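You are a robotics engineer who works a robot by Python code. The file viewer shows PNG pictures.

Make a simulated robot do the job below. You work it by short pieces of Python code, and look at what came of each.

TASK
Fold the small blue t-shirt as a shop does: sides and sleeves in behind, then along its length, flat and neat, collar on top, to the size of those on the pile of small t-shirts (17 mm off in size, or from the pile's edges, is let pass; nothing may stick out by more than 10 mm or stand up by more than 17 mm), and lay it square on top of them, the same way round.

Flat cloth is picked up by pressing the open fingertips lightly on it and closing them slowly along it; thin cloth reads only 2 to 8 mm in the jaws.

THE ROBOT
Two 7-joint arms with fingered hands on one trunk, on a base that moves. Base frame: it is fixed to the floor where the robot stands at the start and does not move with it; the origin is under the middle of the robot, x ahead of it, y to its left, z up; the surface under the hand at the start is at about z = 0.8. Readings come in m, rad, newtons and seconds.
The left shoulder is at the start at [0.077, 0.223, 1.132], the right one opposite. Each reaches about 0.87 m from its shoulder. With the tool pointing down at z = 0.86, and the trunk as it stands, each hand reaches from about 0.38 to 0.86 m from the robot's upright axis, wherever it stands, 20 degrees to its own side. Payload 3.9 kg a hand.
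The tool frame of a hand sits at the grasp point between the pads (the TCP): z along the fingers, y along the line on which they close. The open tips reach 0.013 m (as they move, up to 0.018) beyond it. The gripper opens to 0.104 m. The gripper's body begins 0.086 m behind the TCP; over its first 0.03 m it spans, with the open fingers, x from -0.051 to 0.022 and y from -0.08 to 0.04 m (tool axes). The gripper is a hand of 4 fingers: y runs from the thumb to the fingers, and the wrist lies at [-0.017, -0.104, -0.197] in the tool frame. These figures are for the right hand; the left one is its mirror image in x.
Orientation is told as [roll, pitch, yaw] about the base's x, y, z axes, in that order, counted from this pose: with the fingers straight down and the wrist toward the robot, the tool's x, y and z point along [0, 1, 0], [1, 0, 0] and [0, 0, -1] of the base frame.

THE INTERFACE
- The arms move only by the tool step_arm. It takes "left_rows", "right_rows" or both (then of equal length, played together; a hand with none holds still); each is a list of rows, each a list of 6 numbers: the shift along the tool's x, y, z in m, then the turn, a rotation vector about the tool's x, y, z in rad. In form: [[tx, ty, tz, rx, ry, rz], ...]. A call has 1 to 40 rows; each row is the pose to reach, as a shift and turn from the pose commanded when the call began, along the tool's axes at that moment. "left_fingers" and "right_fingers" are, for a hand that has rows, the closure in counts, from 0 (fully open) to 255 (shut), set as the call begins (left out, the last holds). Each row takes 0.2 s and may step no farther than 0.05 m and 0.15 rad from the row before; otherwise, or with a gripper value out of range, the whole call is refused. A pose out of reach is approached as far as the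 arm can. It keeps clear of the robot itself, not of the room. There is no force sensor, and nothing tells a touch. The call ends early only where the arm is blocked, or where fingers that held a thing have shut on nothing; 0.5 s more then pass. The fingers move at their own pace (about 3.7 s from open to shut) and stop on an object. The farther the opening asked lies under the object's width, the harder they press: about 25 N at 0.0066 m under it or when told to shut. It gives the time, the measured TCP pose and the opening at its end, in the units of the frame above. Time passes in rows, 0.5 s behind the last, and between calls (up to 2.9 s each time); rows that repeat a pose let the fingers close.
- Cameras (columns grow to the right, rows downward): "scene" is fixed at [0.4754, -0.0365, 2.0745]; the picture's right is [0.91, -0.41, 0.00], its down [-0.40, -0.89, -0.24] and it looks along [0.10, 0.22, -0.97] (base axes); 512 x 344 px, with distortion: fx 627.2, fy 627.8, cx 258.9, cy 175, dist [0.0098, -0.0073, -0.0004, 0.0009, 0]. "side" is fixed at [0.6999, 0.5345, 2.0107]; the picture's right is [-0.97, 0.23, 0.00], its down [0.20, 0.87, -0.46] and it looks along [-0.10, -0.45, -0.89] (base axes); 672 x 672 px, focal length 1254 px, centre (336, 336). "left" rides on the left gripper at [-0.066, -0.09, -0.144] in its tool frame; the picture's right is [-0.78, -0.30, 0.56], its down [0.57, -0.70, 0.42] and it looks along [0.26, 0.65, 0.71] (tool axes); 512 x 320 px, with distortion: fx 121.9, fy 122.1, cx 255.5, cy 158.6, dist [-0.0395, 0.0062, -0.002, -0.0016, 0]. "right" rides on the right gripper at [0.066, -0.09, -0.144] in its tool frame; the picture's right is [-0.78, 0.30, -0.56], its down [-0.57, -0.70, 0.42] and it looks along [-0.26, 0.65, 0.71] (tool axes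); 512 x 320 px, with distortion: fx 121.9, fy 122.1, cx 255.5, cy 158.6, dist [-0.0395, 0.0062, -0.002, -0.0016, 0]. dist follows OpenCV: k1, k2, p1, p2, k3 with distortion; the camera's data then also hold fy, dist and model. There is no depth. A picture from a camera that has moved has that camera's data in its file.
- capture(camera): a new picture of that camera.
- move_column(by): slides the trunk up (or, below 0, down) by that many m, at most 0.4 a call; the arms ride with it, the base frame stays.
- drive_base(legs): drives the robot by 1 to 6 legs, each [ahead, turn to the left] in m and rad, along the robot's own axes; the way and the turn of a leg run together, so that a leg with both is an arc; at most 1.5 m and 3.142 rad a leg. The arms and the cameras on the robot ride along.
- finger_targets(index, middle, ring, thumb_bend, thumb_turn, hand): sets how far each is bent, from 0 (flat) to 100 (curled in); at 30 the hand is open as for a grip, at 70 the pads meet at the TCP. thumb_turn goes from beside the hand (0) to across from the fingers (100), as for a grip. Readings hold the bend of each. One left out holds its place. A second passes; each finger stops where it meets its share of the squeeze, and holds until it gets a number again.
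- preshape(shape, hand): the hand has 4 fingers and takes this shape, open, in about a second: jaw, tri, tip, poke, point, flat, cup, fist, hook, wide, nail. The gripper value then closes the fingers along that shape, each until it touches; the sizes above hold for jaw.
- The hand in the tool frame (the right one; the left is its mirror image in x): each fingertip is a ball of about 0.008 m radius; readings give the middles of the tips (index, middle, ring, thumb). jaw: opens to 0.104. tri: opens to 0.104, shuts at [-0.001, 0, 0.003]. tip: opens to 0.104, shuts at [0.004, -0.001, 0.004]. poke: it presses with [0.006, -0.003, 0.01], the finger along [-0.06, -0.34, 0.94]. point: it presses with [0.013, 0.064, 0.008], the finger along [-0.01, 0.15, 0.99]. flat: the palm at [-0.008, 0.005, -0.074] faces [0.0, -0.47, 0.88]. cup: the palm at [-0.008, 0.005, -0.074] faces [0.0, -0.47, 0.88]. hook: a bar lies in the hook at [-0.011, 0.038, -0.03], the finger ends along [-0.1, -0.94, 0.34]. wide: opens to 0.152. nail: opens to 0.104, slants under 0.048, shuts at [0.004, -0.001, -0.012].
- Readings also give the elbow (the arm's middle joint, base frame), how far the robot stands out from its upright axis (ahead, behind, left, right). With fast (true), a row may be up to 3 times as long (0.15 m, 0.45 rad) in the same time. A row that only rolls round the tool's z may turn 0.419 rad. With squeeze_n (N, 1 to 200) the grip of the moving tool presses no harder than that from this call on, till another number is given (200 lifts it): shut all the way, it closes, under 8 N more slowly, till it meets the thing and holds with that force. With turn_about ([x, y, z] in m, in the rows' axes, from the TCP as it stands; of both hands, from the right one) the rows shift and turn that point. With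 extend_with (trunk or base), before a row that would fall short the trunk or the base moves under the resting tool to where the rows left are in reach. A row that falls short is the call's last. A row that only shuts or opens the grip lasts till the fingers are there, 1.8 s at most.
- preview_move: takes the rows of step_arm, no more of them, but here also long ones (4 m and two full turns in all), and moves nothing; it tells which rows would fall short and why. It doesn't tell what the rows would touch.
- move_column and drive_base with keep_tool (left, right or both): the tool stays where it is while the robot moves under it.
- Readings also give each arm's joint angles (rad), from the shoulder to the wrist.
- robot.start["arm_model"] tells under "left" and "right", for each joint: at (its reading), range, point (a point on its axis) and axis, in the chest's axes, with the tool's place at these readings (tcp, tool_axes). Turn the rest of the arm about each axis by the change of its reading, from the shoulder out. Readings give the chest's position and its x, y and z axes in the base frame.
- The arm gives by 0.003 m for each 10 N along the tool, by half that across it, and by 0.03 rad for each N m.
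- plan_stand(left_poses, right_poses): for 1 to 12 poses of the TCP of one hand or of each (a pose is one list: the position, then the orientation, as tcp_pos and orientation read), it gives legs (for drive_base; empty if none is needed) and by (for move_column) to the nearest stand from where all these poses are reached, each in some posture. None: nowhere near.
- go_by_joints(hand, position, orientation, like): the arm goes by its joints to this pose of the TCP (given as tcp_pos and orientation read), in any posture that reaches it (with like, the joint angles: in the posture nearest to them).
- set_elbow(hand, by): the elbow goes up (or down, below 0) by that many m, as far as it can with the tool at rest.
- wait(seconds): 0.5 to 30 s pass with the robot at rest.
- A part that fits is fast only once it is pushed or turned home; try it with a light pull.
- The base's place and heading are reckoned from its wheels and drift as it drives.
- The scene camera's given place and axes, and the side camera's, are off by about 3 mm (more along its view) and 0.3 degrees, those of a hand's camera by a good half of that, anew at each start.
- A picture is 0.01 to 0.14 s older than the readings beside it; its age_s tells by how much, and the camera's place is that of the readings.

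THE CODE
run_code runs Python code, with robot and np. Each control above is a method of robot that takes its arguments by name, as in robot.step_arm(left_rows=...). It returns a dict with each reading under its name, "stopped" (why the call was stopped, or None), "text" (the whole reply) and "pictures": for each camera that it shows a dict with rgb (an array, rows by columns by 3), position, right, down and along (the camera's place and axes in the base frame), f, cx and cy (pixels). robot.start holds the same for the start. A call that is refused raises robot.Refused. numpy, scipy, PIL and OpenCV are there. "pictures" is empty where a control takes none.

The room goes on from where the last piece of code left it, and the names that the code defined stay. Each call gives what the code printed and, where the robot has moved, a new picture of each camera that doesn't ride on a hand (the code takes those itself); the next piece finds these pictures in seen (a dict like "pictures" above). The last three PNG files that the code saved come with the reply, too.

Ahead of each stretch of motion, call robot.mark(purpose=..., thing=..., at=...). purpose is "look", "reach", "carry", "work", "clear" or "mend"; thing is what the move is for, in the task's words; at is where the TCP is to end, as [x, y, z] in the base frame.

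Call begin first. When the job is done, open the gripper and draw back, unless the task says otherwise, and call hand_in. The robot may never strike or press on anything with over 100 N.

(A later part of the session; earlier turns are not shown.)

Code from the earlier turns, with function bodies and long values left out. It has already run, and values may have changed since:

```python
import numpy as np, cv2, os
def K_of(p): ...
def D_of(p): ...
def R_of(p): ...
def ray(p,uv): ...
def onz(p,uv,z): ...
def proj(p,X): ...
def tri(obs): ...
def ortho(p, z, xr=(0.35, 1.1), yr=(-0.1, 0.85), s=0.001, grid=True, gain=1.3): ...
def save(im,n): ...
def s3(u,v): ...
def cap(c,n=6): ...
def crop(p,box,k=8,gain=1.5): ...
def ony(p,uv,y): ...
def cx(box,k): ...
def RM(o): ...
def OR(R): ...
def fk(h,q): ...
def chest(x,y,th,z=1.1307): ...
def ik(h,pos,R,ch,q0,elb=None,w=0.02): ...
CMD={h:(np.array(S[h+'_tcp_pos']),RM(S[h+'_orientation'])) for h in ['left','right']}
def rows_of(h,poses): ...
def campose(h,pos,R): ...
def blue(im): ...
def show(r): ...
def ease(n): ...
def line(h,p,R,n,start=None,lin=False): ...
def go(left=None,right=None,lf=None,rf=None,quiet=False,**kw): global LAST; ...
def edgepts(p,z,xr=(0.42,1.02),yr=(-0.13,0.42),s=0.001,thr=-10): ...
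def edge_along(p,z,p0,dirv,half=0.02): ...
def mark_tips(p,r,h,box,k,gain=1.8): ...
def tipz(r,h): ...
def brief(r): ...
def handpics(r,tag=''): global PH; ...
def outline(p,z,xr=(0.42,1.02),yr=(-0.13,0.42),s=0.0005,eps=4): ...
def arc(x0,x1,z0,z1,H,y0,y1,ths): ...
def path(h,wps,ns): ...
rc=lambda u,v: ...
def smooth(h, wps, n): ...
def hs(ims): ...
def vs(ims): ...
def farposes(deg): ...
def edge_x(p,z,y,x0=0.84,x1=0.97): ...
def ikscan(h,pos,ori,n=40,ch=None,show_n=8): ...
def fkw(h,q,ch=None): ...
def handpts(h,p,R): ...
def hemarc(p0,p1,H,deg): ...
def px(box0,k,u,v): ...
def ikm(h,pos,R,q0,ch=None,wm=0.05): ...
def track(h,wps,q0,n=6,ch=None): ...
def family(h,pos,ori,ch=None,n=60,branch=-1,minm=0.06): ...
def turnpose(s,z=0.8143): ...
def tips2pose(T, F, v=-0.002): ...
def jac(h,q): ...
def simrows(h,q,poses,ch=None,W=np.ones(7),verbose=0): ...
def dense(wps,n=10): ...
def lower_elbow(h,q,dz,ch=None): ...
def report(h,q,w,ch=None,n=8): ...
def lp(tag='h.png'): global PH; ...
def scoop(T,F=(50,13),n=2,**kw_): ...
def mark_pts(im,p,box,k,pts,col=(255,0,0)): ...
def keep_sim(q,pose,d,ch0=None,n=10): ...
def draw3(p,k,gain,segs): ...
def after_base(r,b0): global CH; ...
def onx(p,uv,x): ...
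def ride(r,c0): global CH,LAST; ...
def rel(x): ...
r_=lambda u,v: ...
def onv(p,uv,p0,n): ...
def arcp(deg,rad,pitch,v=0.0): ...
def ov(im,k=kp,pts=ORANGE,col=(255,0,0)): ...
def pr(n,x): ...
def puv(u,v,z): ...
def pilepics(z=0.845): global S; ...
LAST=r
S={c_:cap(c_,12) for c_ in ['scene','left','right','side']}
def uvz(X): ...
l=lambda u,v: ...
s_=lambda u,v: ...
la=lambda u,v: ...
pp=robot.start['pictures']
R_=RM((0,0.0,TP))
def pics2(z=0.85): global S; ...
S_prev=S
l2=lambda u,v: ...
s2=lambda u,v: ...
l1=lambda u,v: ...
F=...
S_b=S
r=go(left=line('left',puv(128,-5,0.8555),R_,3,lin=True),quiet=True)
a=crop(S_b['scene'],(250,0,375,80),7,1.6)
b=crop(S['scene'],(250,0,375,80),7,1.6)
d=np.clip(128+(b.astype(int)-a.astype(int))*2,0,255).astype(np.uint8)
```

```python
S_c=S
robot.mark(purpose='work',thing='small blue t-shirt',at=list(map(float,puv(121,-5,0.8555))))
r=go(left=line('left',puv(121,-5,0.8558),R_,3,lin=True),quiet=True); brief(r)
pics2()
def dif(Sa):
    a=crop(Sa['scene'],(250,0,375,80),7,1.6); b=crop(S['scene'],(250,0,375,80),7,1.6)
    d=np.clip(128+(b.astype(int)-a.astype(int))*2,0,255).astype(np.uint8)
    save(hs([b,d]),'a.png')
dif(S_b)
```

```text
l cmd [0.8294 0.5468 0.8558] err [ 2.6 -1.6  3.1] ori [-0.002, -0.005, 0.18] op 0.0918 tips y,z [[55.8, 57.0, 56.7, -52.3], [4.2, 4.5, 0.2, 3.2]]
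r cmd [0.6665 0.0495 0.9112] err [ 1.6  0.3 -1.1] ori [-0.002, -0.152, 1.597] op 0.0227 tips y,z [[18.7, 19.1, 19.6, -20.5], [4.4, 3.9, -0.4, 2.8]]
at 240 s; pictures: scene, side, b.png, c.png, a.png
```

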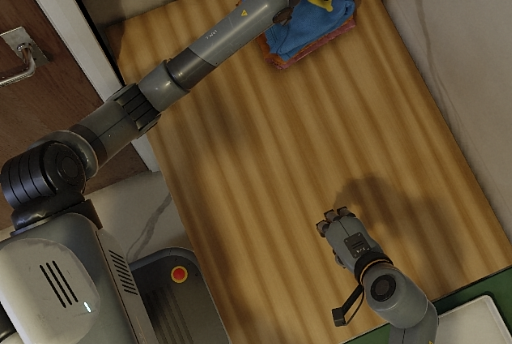

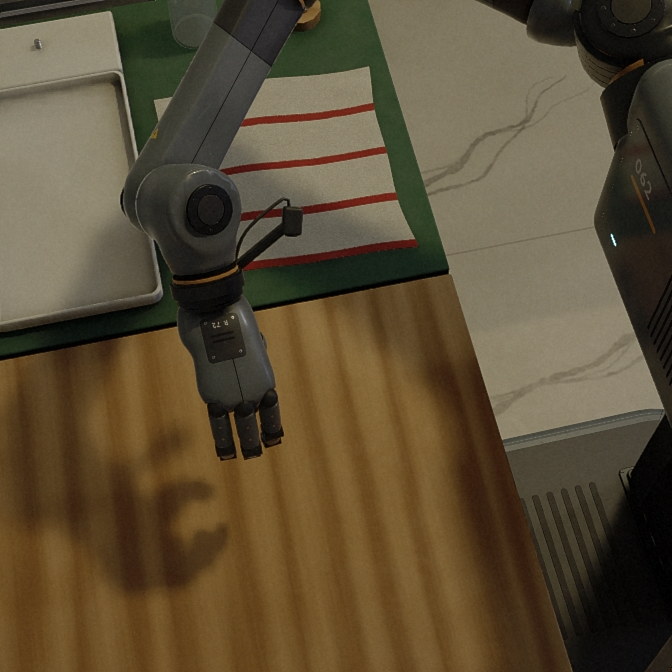

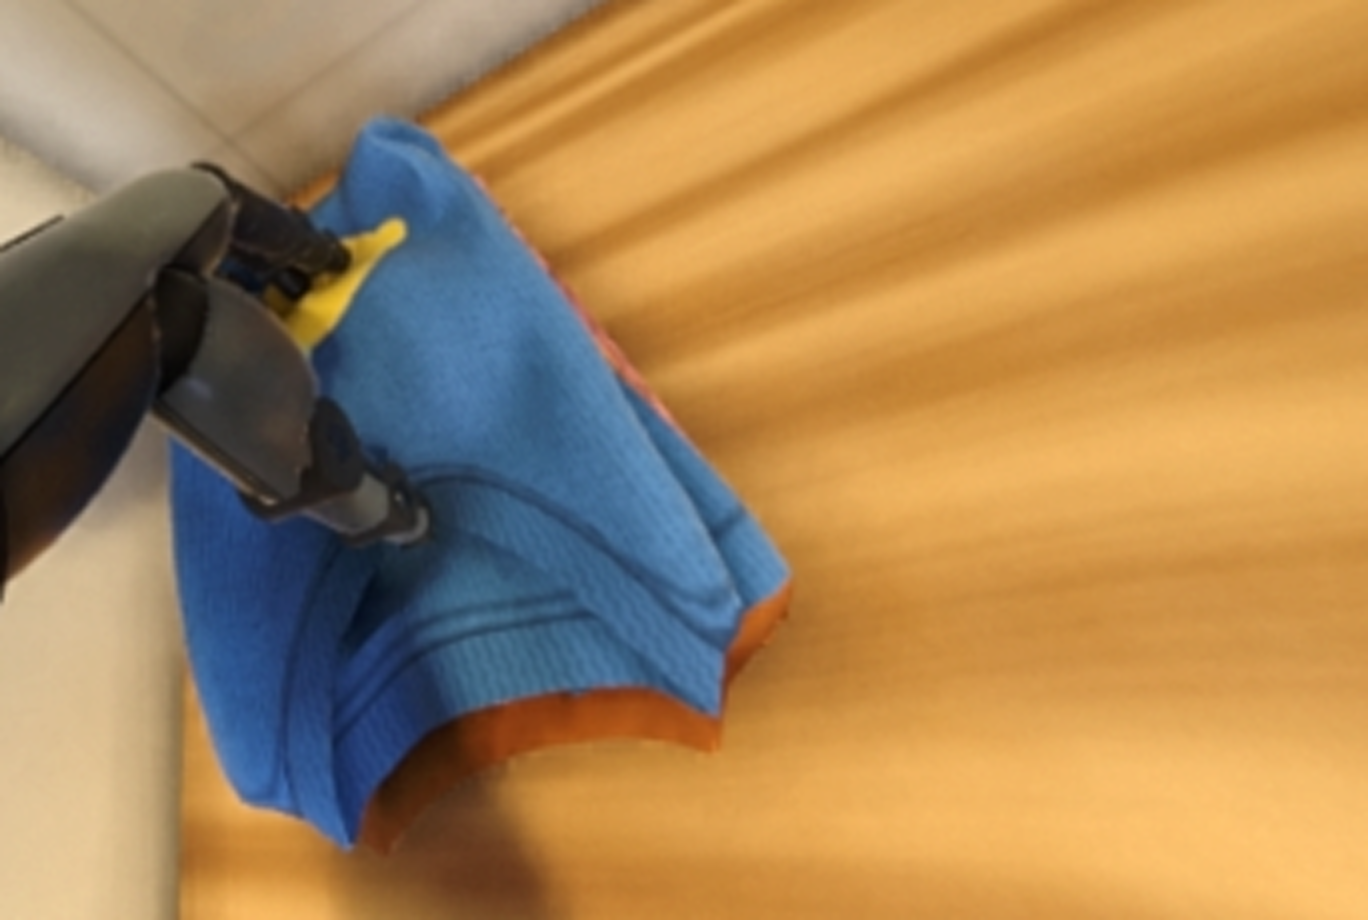

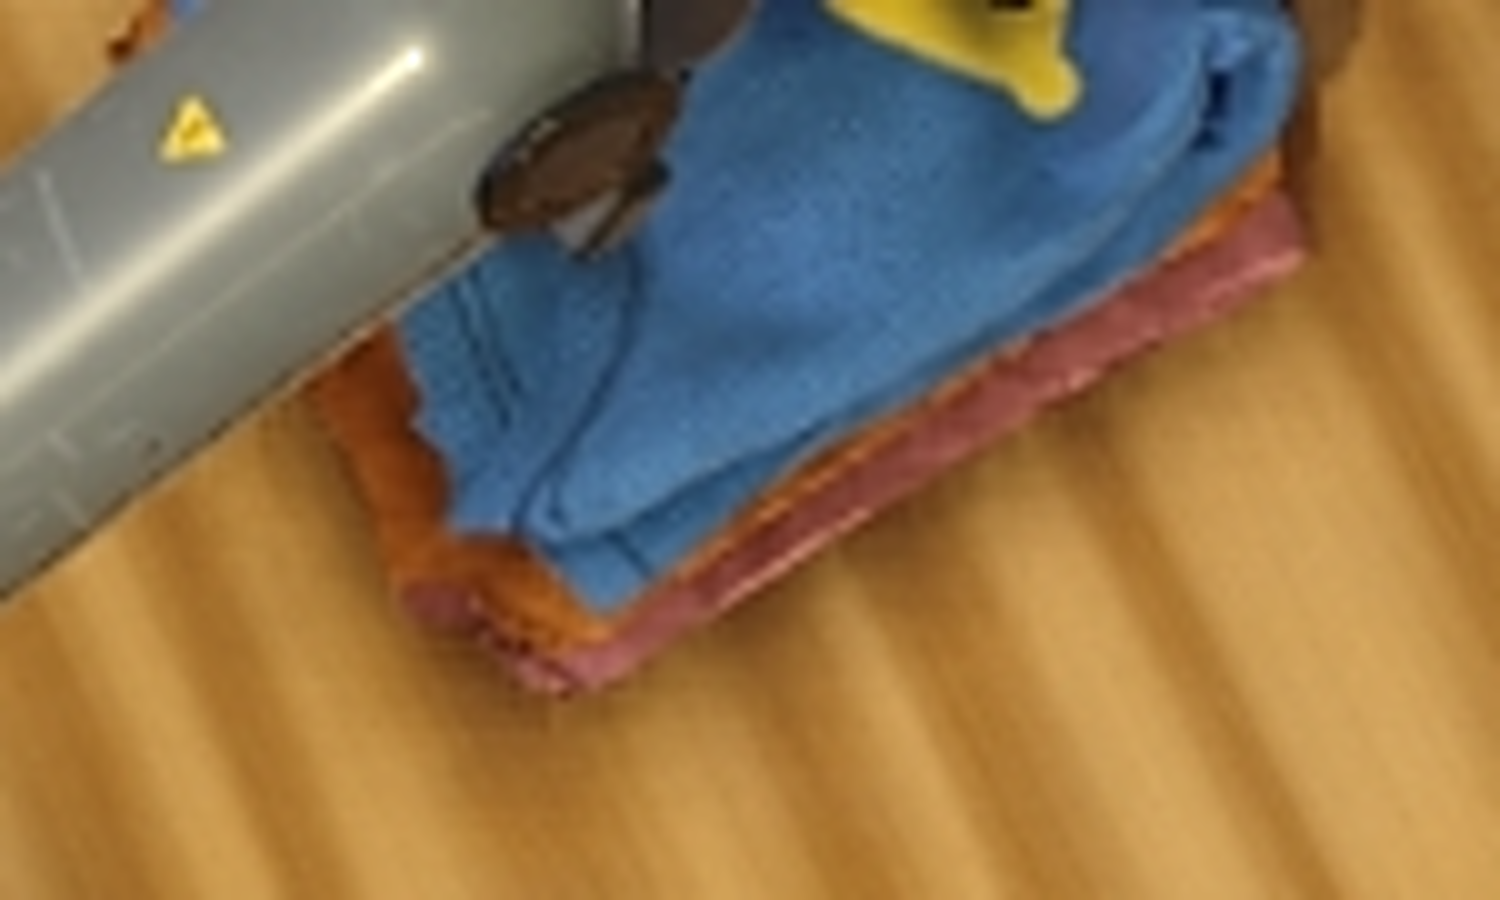

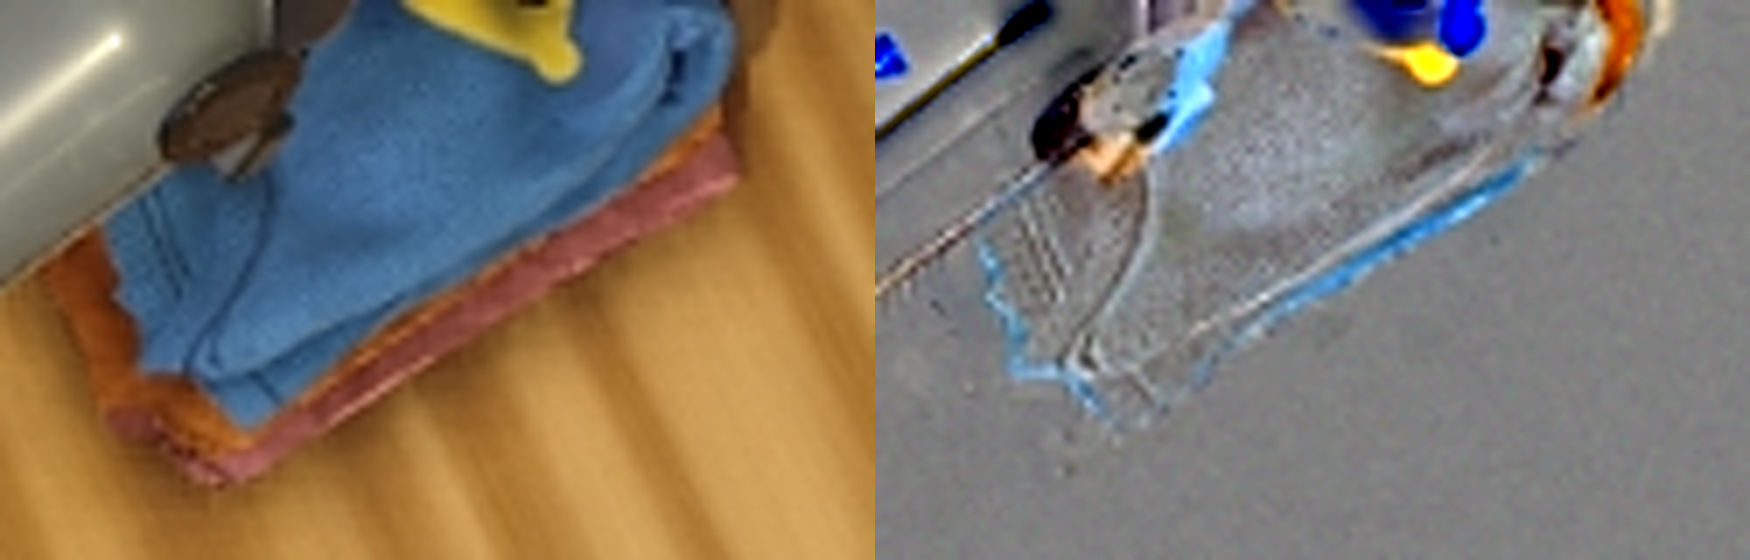

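```python
w=[(puv(121,-5,0.885),R_,0.8),(puv(95,-5,0.905),R_,1.3),(puv(40,-6,0.895),R_,2.0),(puv(29,-6,0.872),R_,2.6),(puv(29,-6,0.860),R_,3.0)]
poses=smooth('left',w,13)
o=simrows('left',LAST['left_joint angles'],poses); print(np.round(o[-1][0],2),o[-1][1],max(e[1] for _,e in o))
print(robot.preview_move(left_rows=rows_of('left',poses))['text'])
```

```text
[ 0.19  0.44  0.29  1.88  0.38 -1.51  0.09] [0.3432 0.4291 0.8874] 0.44297729063374536
every row is in reach
left fingertips at the last pose, as now bent (base frame): [[0.798, 0.526, 0.858], [0.796, 0.549, 0.858], [0.791, 0.572, 0.862], [0.69, 0.517, 0.858]]
at 240 s; pictures: scene, side
```

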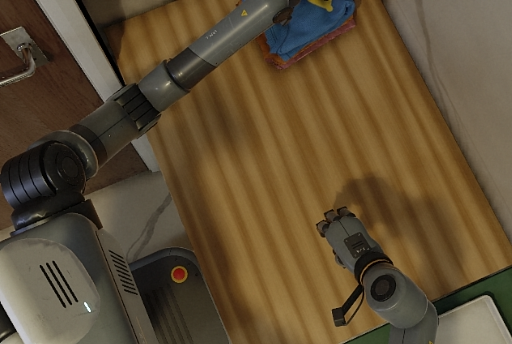

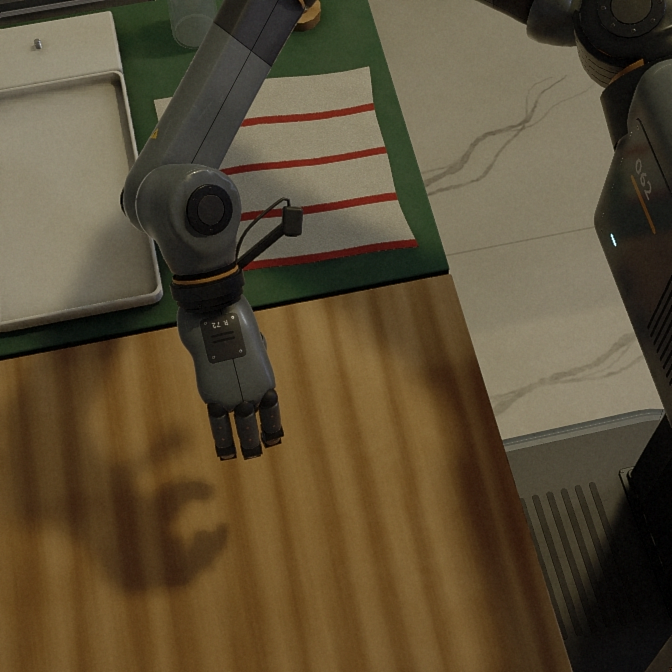

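```python
S_d=S
robot.mark(purpose='reach',thing='small blue t-shirt',at=list(map(float,w[-1][0])))
r=go(left=poses,quiet=True); brief(r); print(r['left_elbow'])
pics2(); dif(S_d)
save(crop(S['left'],(170,40,512,280),4,1.8),'b.png')
```

```text
l cmd [0.7391 0.5289 0.86  ] err [ 2.2 -1.   2.1] ori [0.0, -0.001, 0.178] op 0.0936 tips y,z [[53.5, 57.0, 56.7, -56.8], [5.3, 4.5, 0.2, 1.0]]
r cmd [0.6665 0.0495 0.9112] err [ 1.7  0.4 -1.1] ori [-0.002, -0.152, 1.597] op 0.0227 tips y,z [[18.7, 19.1, 19.6, -20.5], [4.4, 3.9, -0.4, 2.8]]
[0.3451, 0.4303, 0.889]
at 243 s; pictures: scene, side, c.png, a.png, b.png
```

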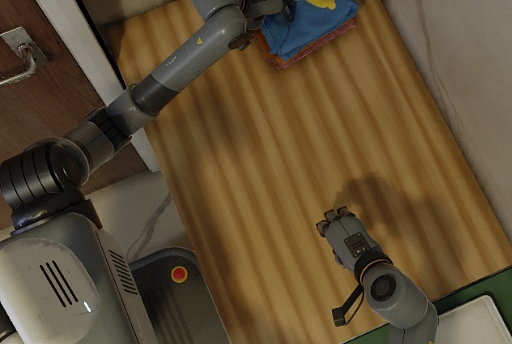

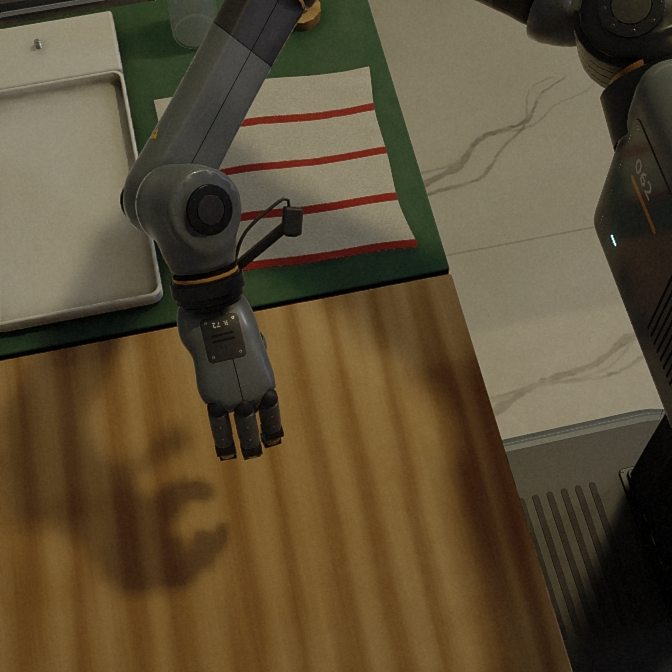

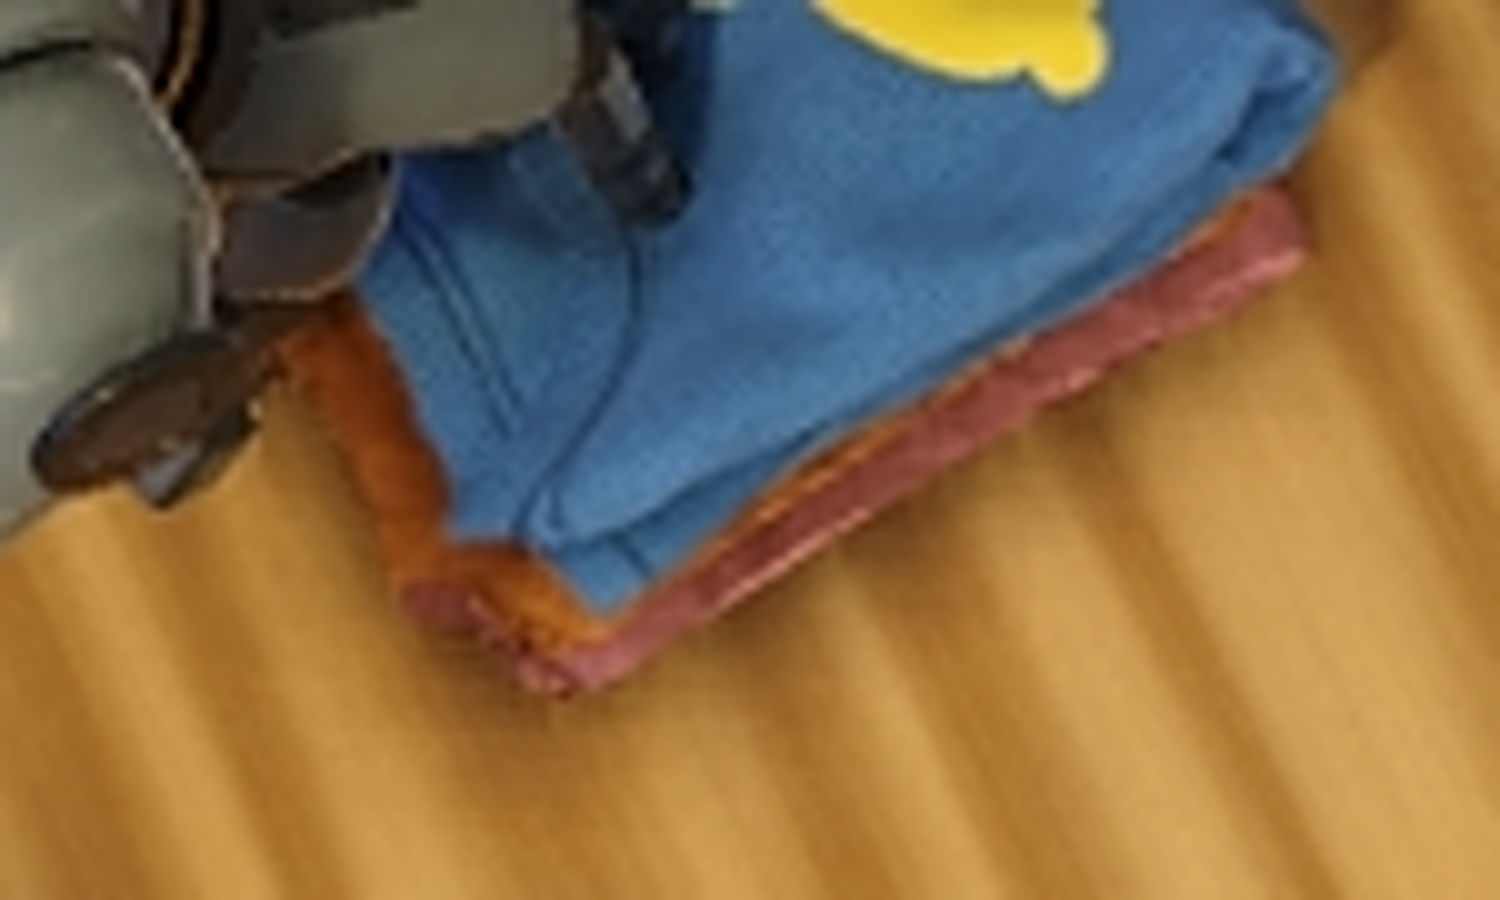

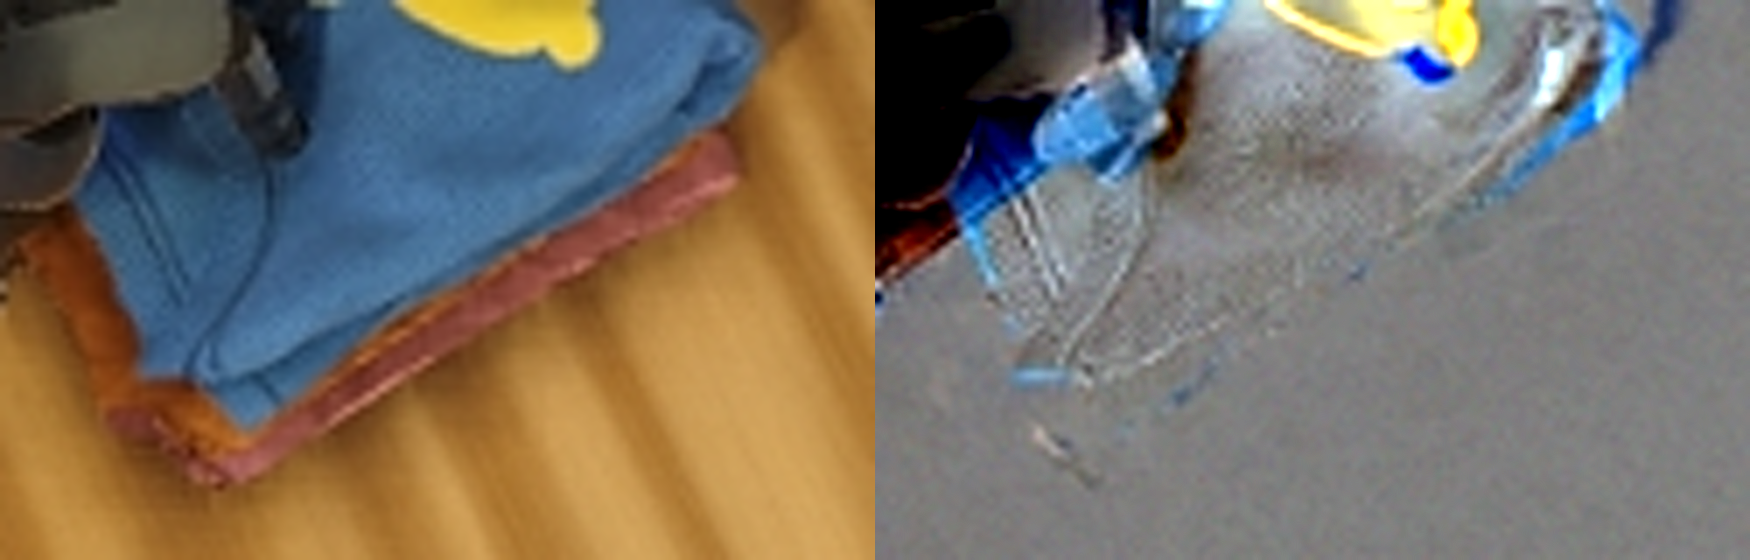

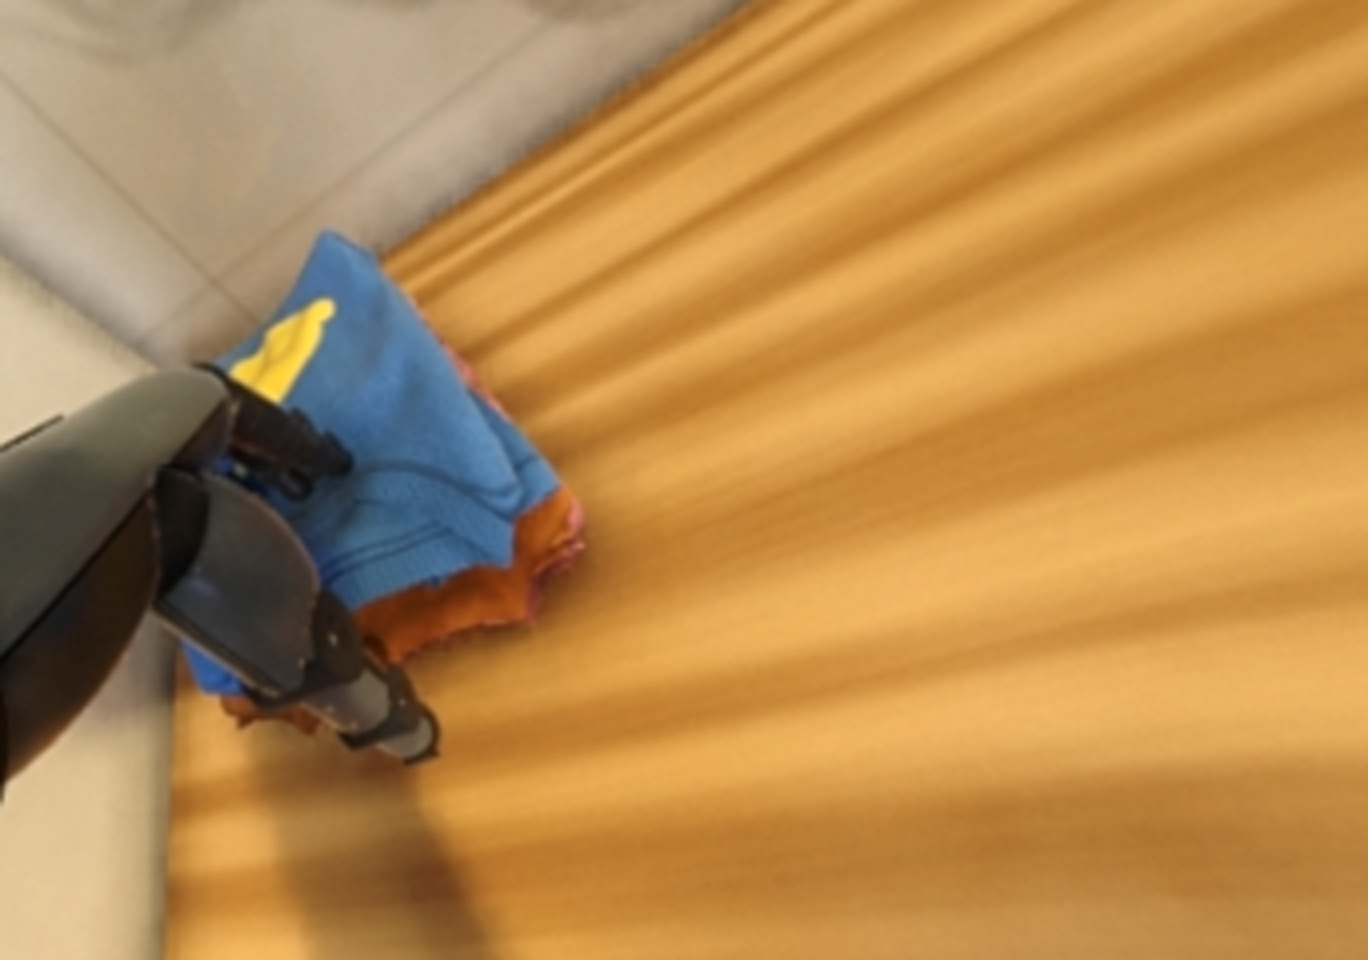

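```python
S_e=S
robot.mark(purpose='work',thing='small blue t-shirt',at=list(map(float,puv(20,-6,0.8555))))
r=go(left=path('left',[(puv(29,-6,0.8555),R_),(puv(20,-6,0.8555),R_)],[2,4]),quiet=True); brief(r)
pics2(); dif(S_e)
save(crop(S['left'],(170,70,400,260),5,1.8),'b.png')
```

```text
l cmd [0.7303 0.5273 0.8555] err [ 2.9 -1.3  3. ] ori [0.0, -0.007, 0.176] op 0.0936 tips y,z [[54.2, 57.0, 56.7, -56.8], [4.0, 4.5, 0.2, 1.0]]
r cmd [0.6665 0.0495 0.9112] err [ 1.5  0.2 -1.1] ori [-0.002, -0.152, 1.597] op 0.0227 tips y,z [[18.7, 19.1, 19.6, -20.5], [4.4, 3.9, -0.4, 2.8]]
at 245 s; pictures: scene, side, c.png, a.png, b.png
```

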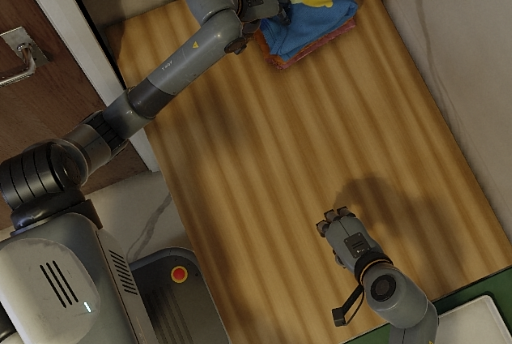

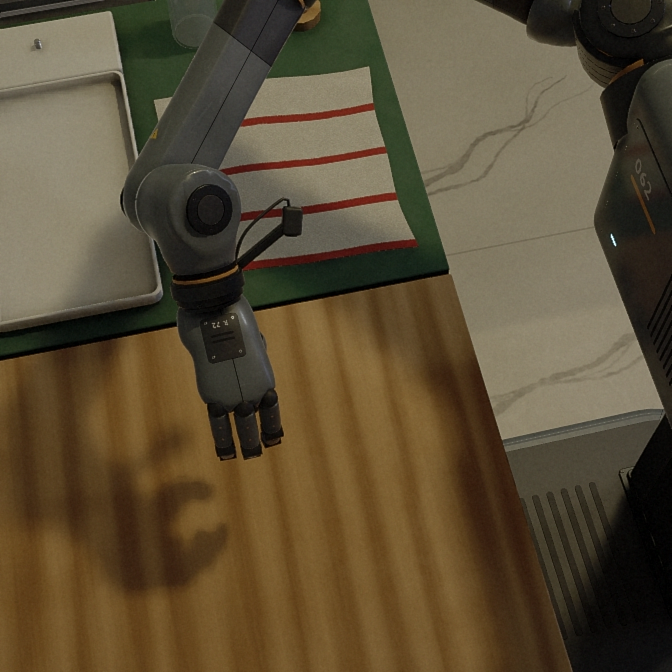

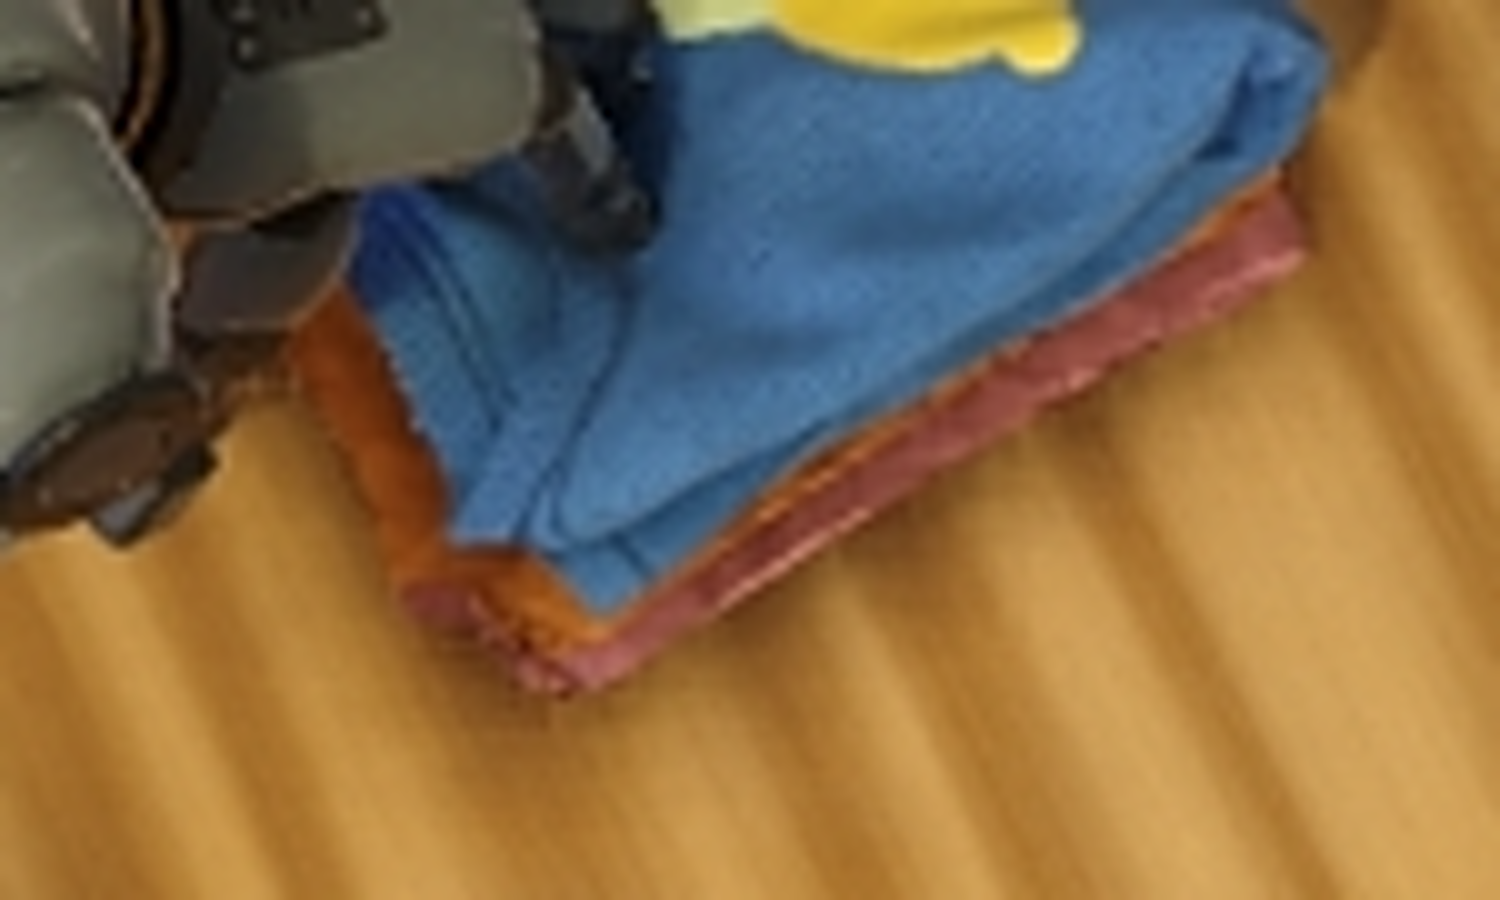

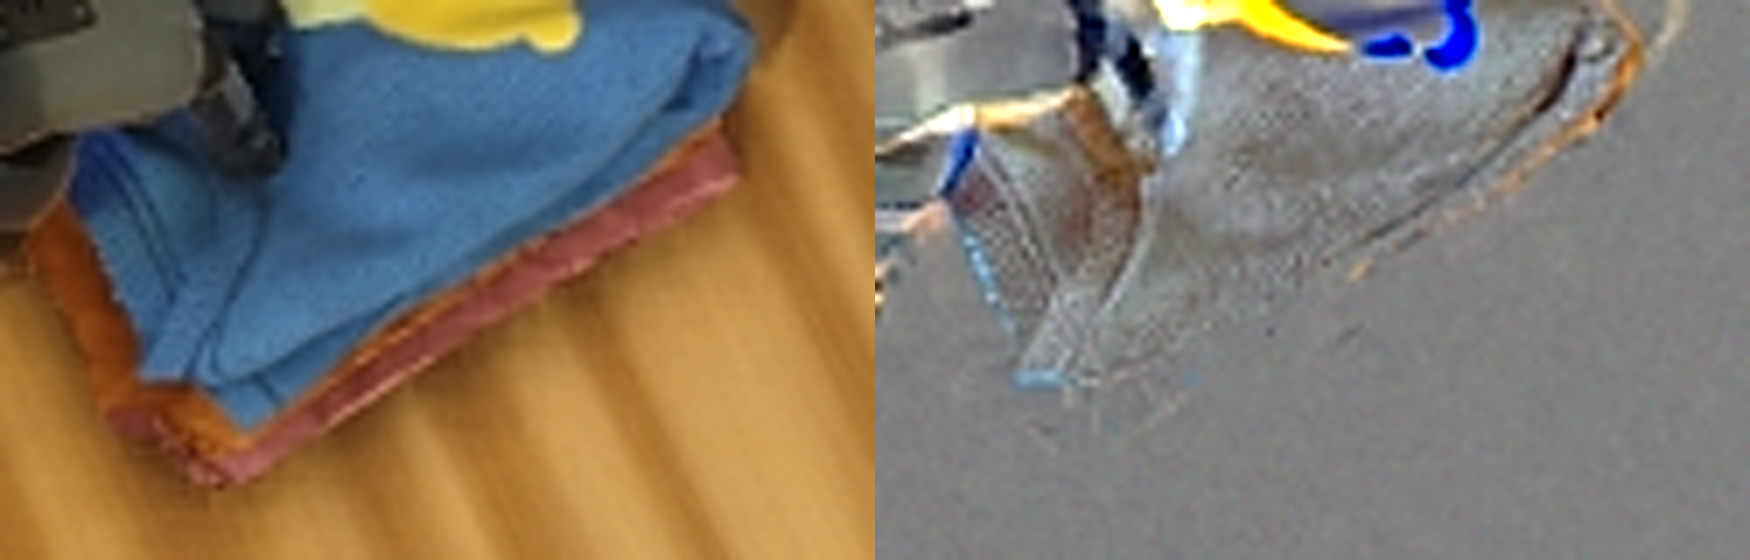

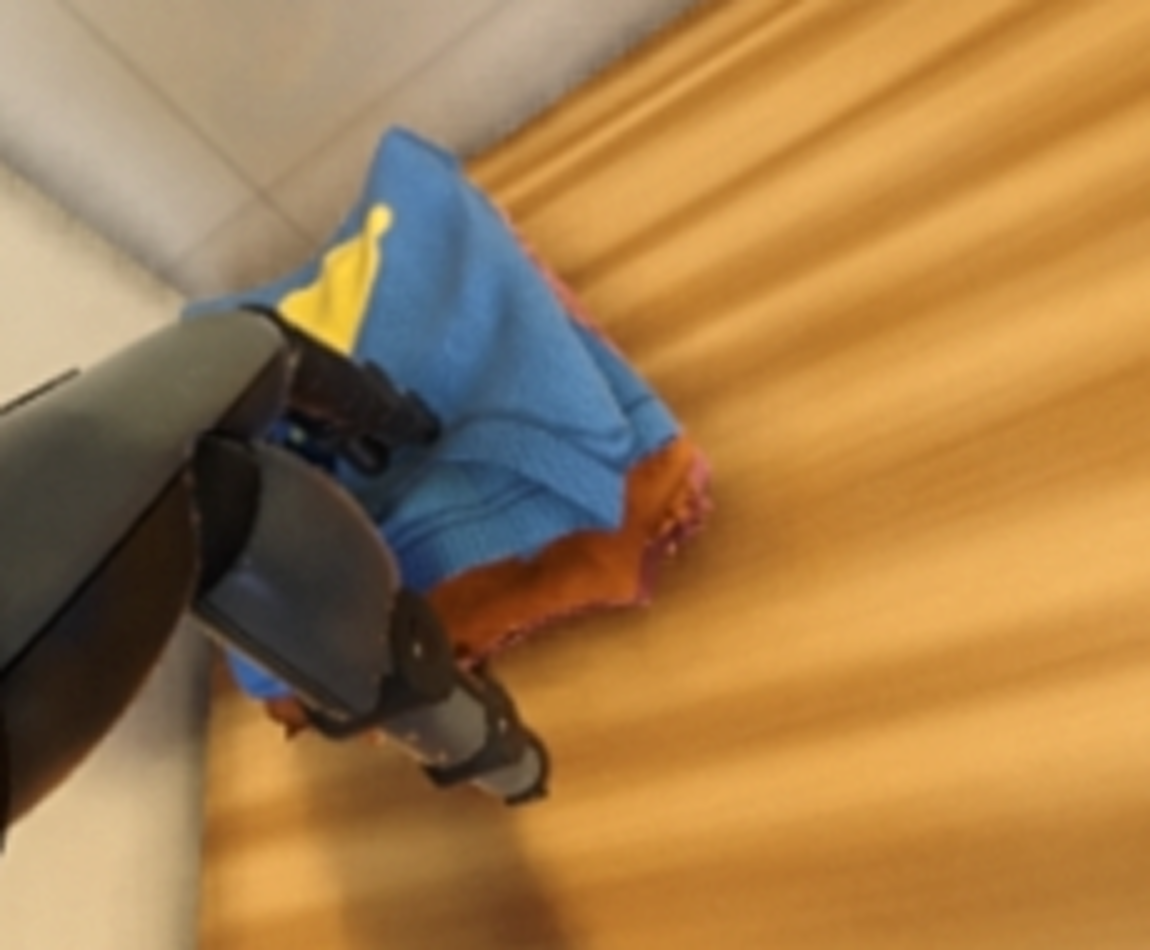

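```python
def epi(pa,uva,pb,im,box,k,zs=np.arange(0.83,0.9,0.01),col=(255,255,0)):
    for z in zs:
        q=proj(pb,onz(pa,uva,z))[0]; c=(int((q[0]-box[0]+0.5)*k),int((q[1]-box[1]+0.5)*k))
        cv2.circle(im,c,3,col,-1); cv2.putText(im,'%d'%round(z*1000),(c[0]+4,c[1]),0,0.4,col,1)
    return im
box=(320,-0,375,40); k=16
ims=[]
for SS,pts in [(S_prev,[px((170,120),5,528,267)]),(S_e,[px((170,40),4,326,232),px((170,40),4,372,255),px((170,40),4,326,306)])]:
    im=crop(SS['scene'],box,k,1.9)
    for p_,c_ in zip(pts,[(255,255,0),(255,0,0),(255,0,255)]):
        epi(SS['left'],p_,SS['scene'],im,box,k,col=c_)
        print([uvz(onz(SS['left'],p_,z)).tolist() for z in (0.85,0.86,0.87,0.88)])
    ims.append(im)
save(hs(ims),'a.png')
save(hs([crop(S_e['left'],(215,85,305,175),9,1.9),crop(S['left'],(215,85,305,175),9,1.9)]),'b.png')
Rr_=cap('right',10); save(crop(Rr_,(255,95,335,150),16,2.0),'c.png')
```

```text
[[230.0, -73.9, 850.0], [225.2, -76.2, 860.0], [220.4, -78.6, 870.0], [215.6, -80.9, 880.0]]
[[270.4, -74.0, 850.0], [249.2, -74.0, 860.0], [227.9, -73.9, 870.0], [206.7, -73.9, 880.0]]
[[208.7, -86.9, 850.0], [191.5, -86.0, 860.0], [174.2, -85.1, 870.0], [156.9, -84.3, 880.0]]
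[[199.5, -48.4, 850.0], [182.8, -50.0, 860.0], [166.1, -51.5, 870.0], [149.5, -53.1, 880.0]]
at 245 s; pictures: a.png, b.png, c.png
```

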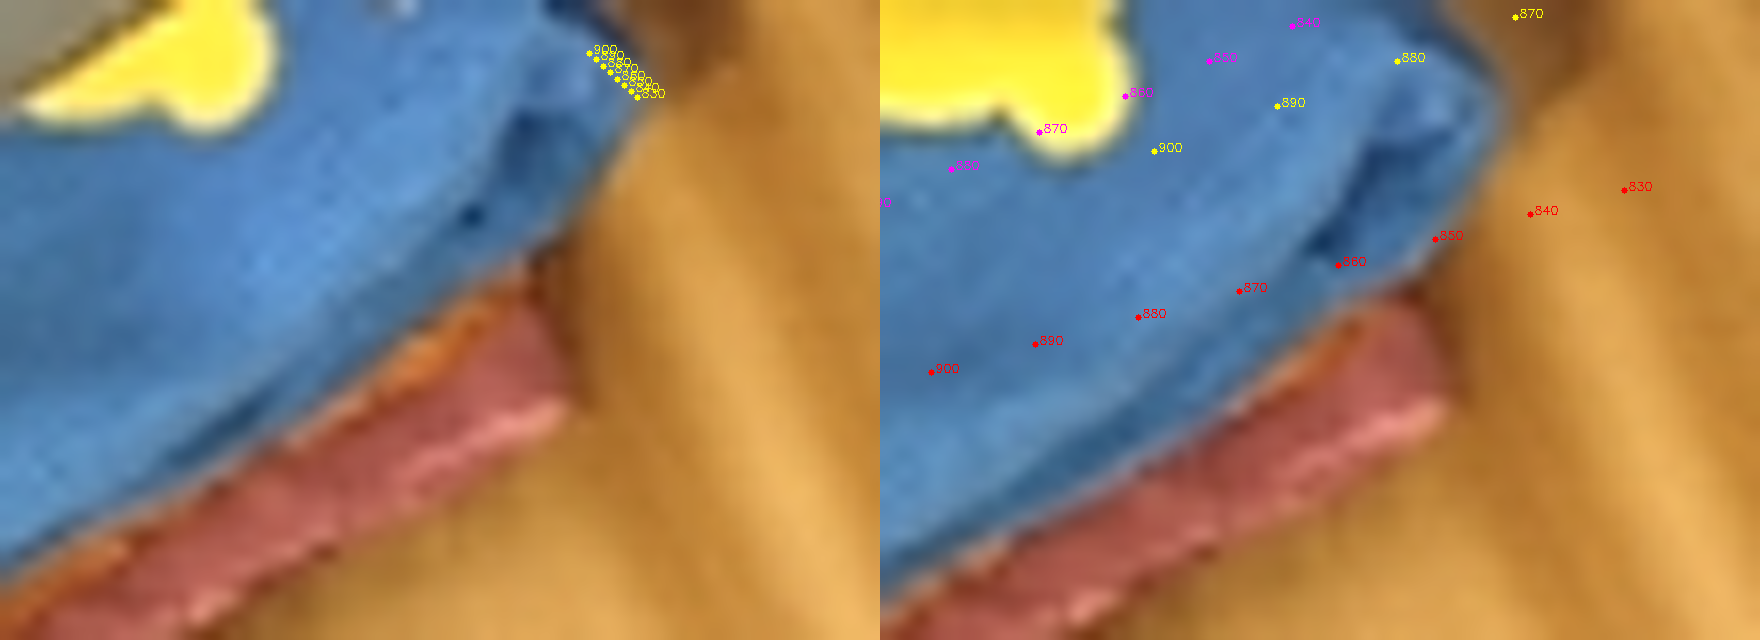

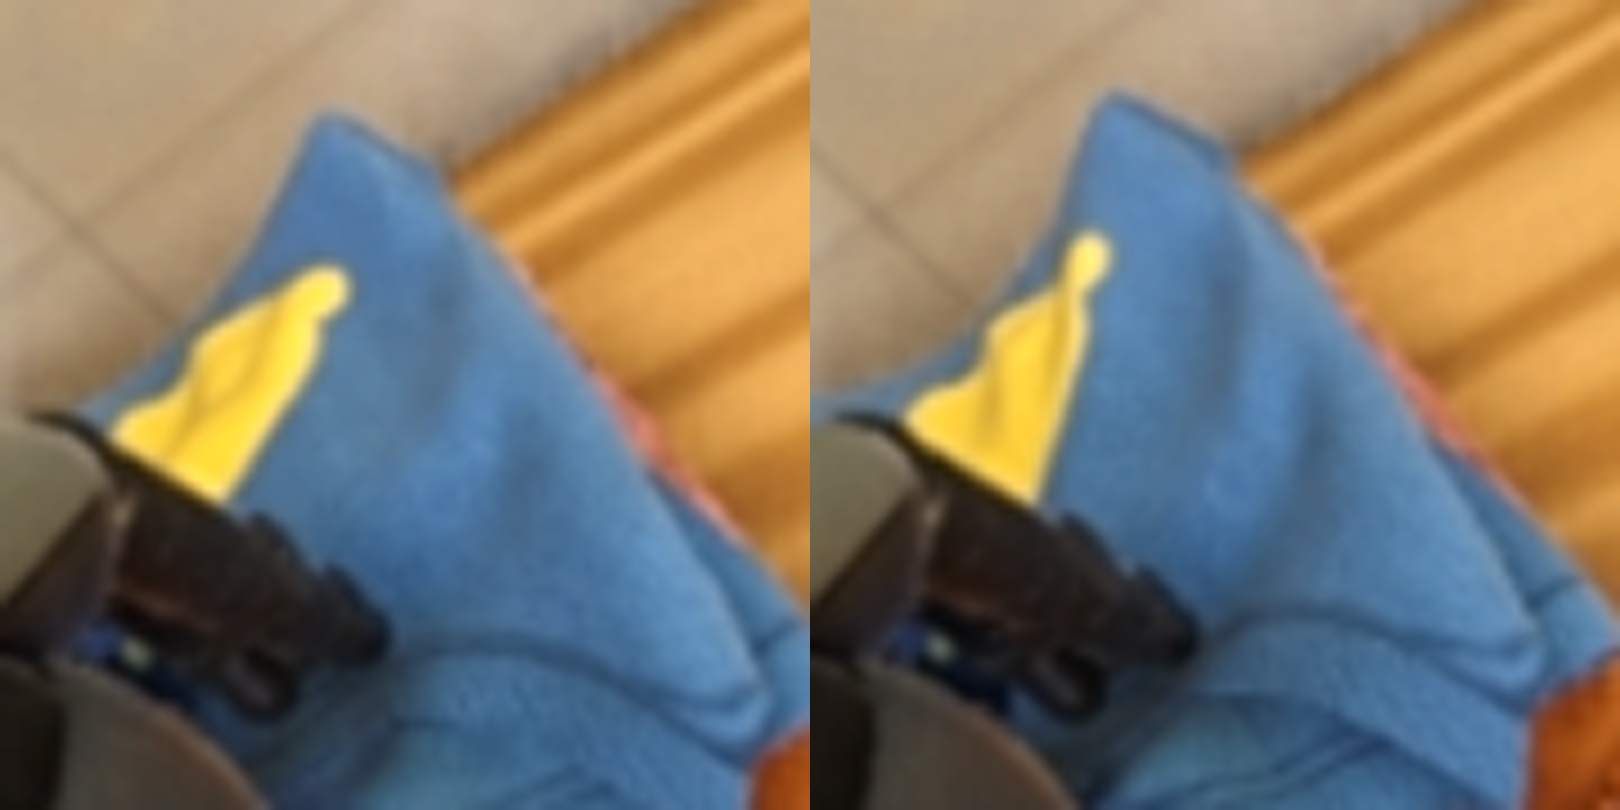

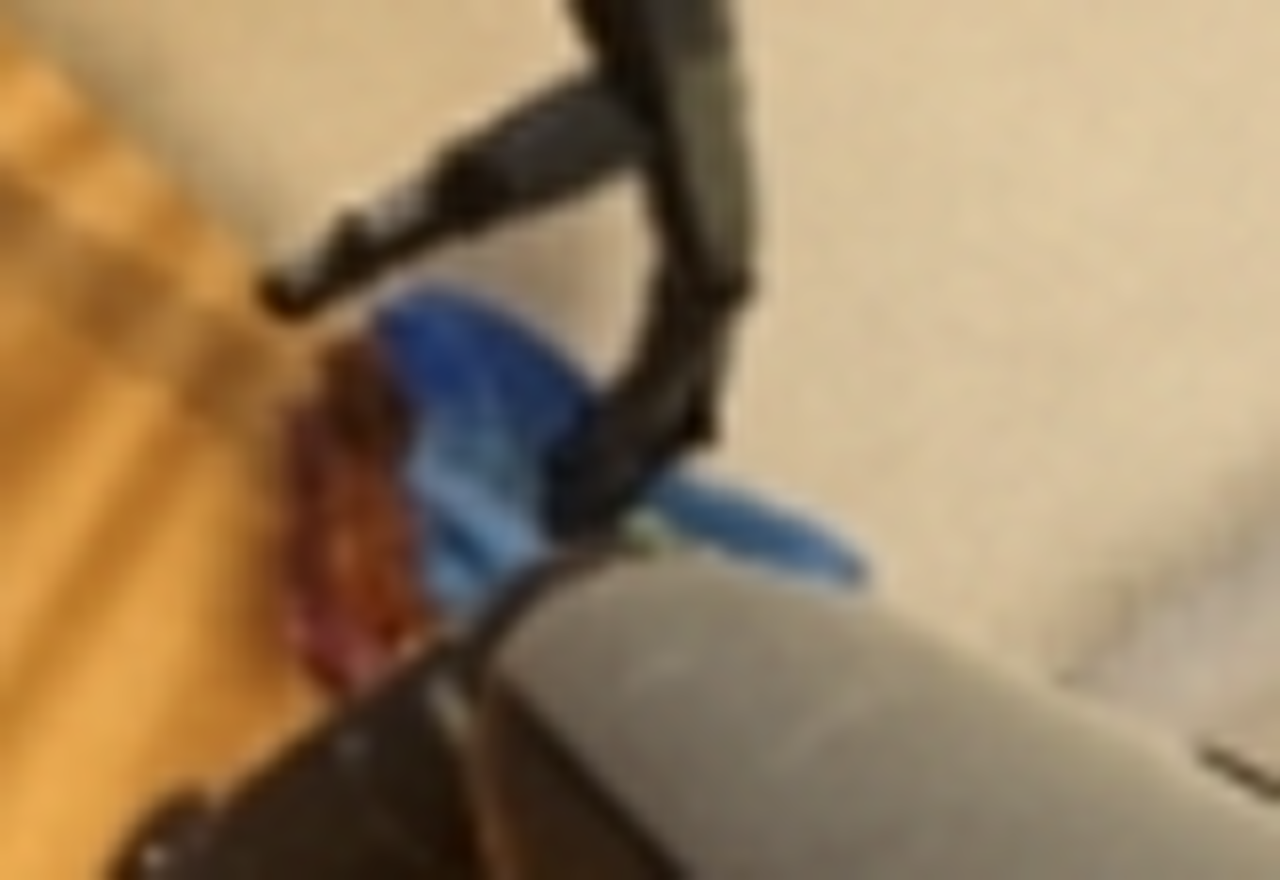

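```python
w=[(puv(21,-6,0.872),R_,0.6),(puv(5,-28,0.886),R_,1.3),(puv(-14,-53,0.875),R_,2.0),(puv(-14,-54,0.8595),R_,2.6)]
poses=smooth('left',w,11)
o=simrows('left',LAST['left_joint angles'],poses); print(np.round(o[-1][0],2),o[-1][1],max(e[1] for _,e in o))
pv=robot.preview_move(left_rows=rows_of('left',poses))['text']; print(pv)
if 'every row' in pv:
    robot.mark(purpose='reach',thing='small blue t-shirt',at=list(map(float,w[-1][0])))
    r=go(left=poses,quiet=True); brief(r); print(r['left_elbow'])
    pics2(); dif(S_e)
    save(crop(S['left'],(150,70,380,260),5,1.8),'b.png')
```

```text
[ 0.09  0.36  0.21  2.09  0.29 -1.57  0.18] [0.3117 0.4076 0.8694] 0.43124584667704197
every row is in reach
left fingertips at the last pose, as now bent (base frame): [[0.763, 0.47, 0.857], [0.762, 0.494, 0.858], [0.758, 0.517, 0.861], [0.652, 0.462, 0.859]]
l cmd [0.7057 0.4738 0.8595] err [ 2.4 -1.3  1.7] ori [0.0, 0.0, 0.176] op 0.0932 tips y,z [[56.8, 56.3, 56.6, -56.8], [2.2, 4.0, 0.3, 1.0]]
r cmd [0.6665 0.0495 0.9112] err [ 1.6  0.4 -1.1] ori [-0.002, -0.152, 1.597] op 0.0227 tips y,z [[18.7, 19.1, 19.6, -20.5], [4.4, 3.9, -0.4, 2.8]]
[0.3141, 0.409, 0.8711]
at 247 s; pictures: scene, side, c.png, a.png, b.png
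```

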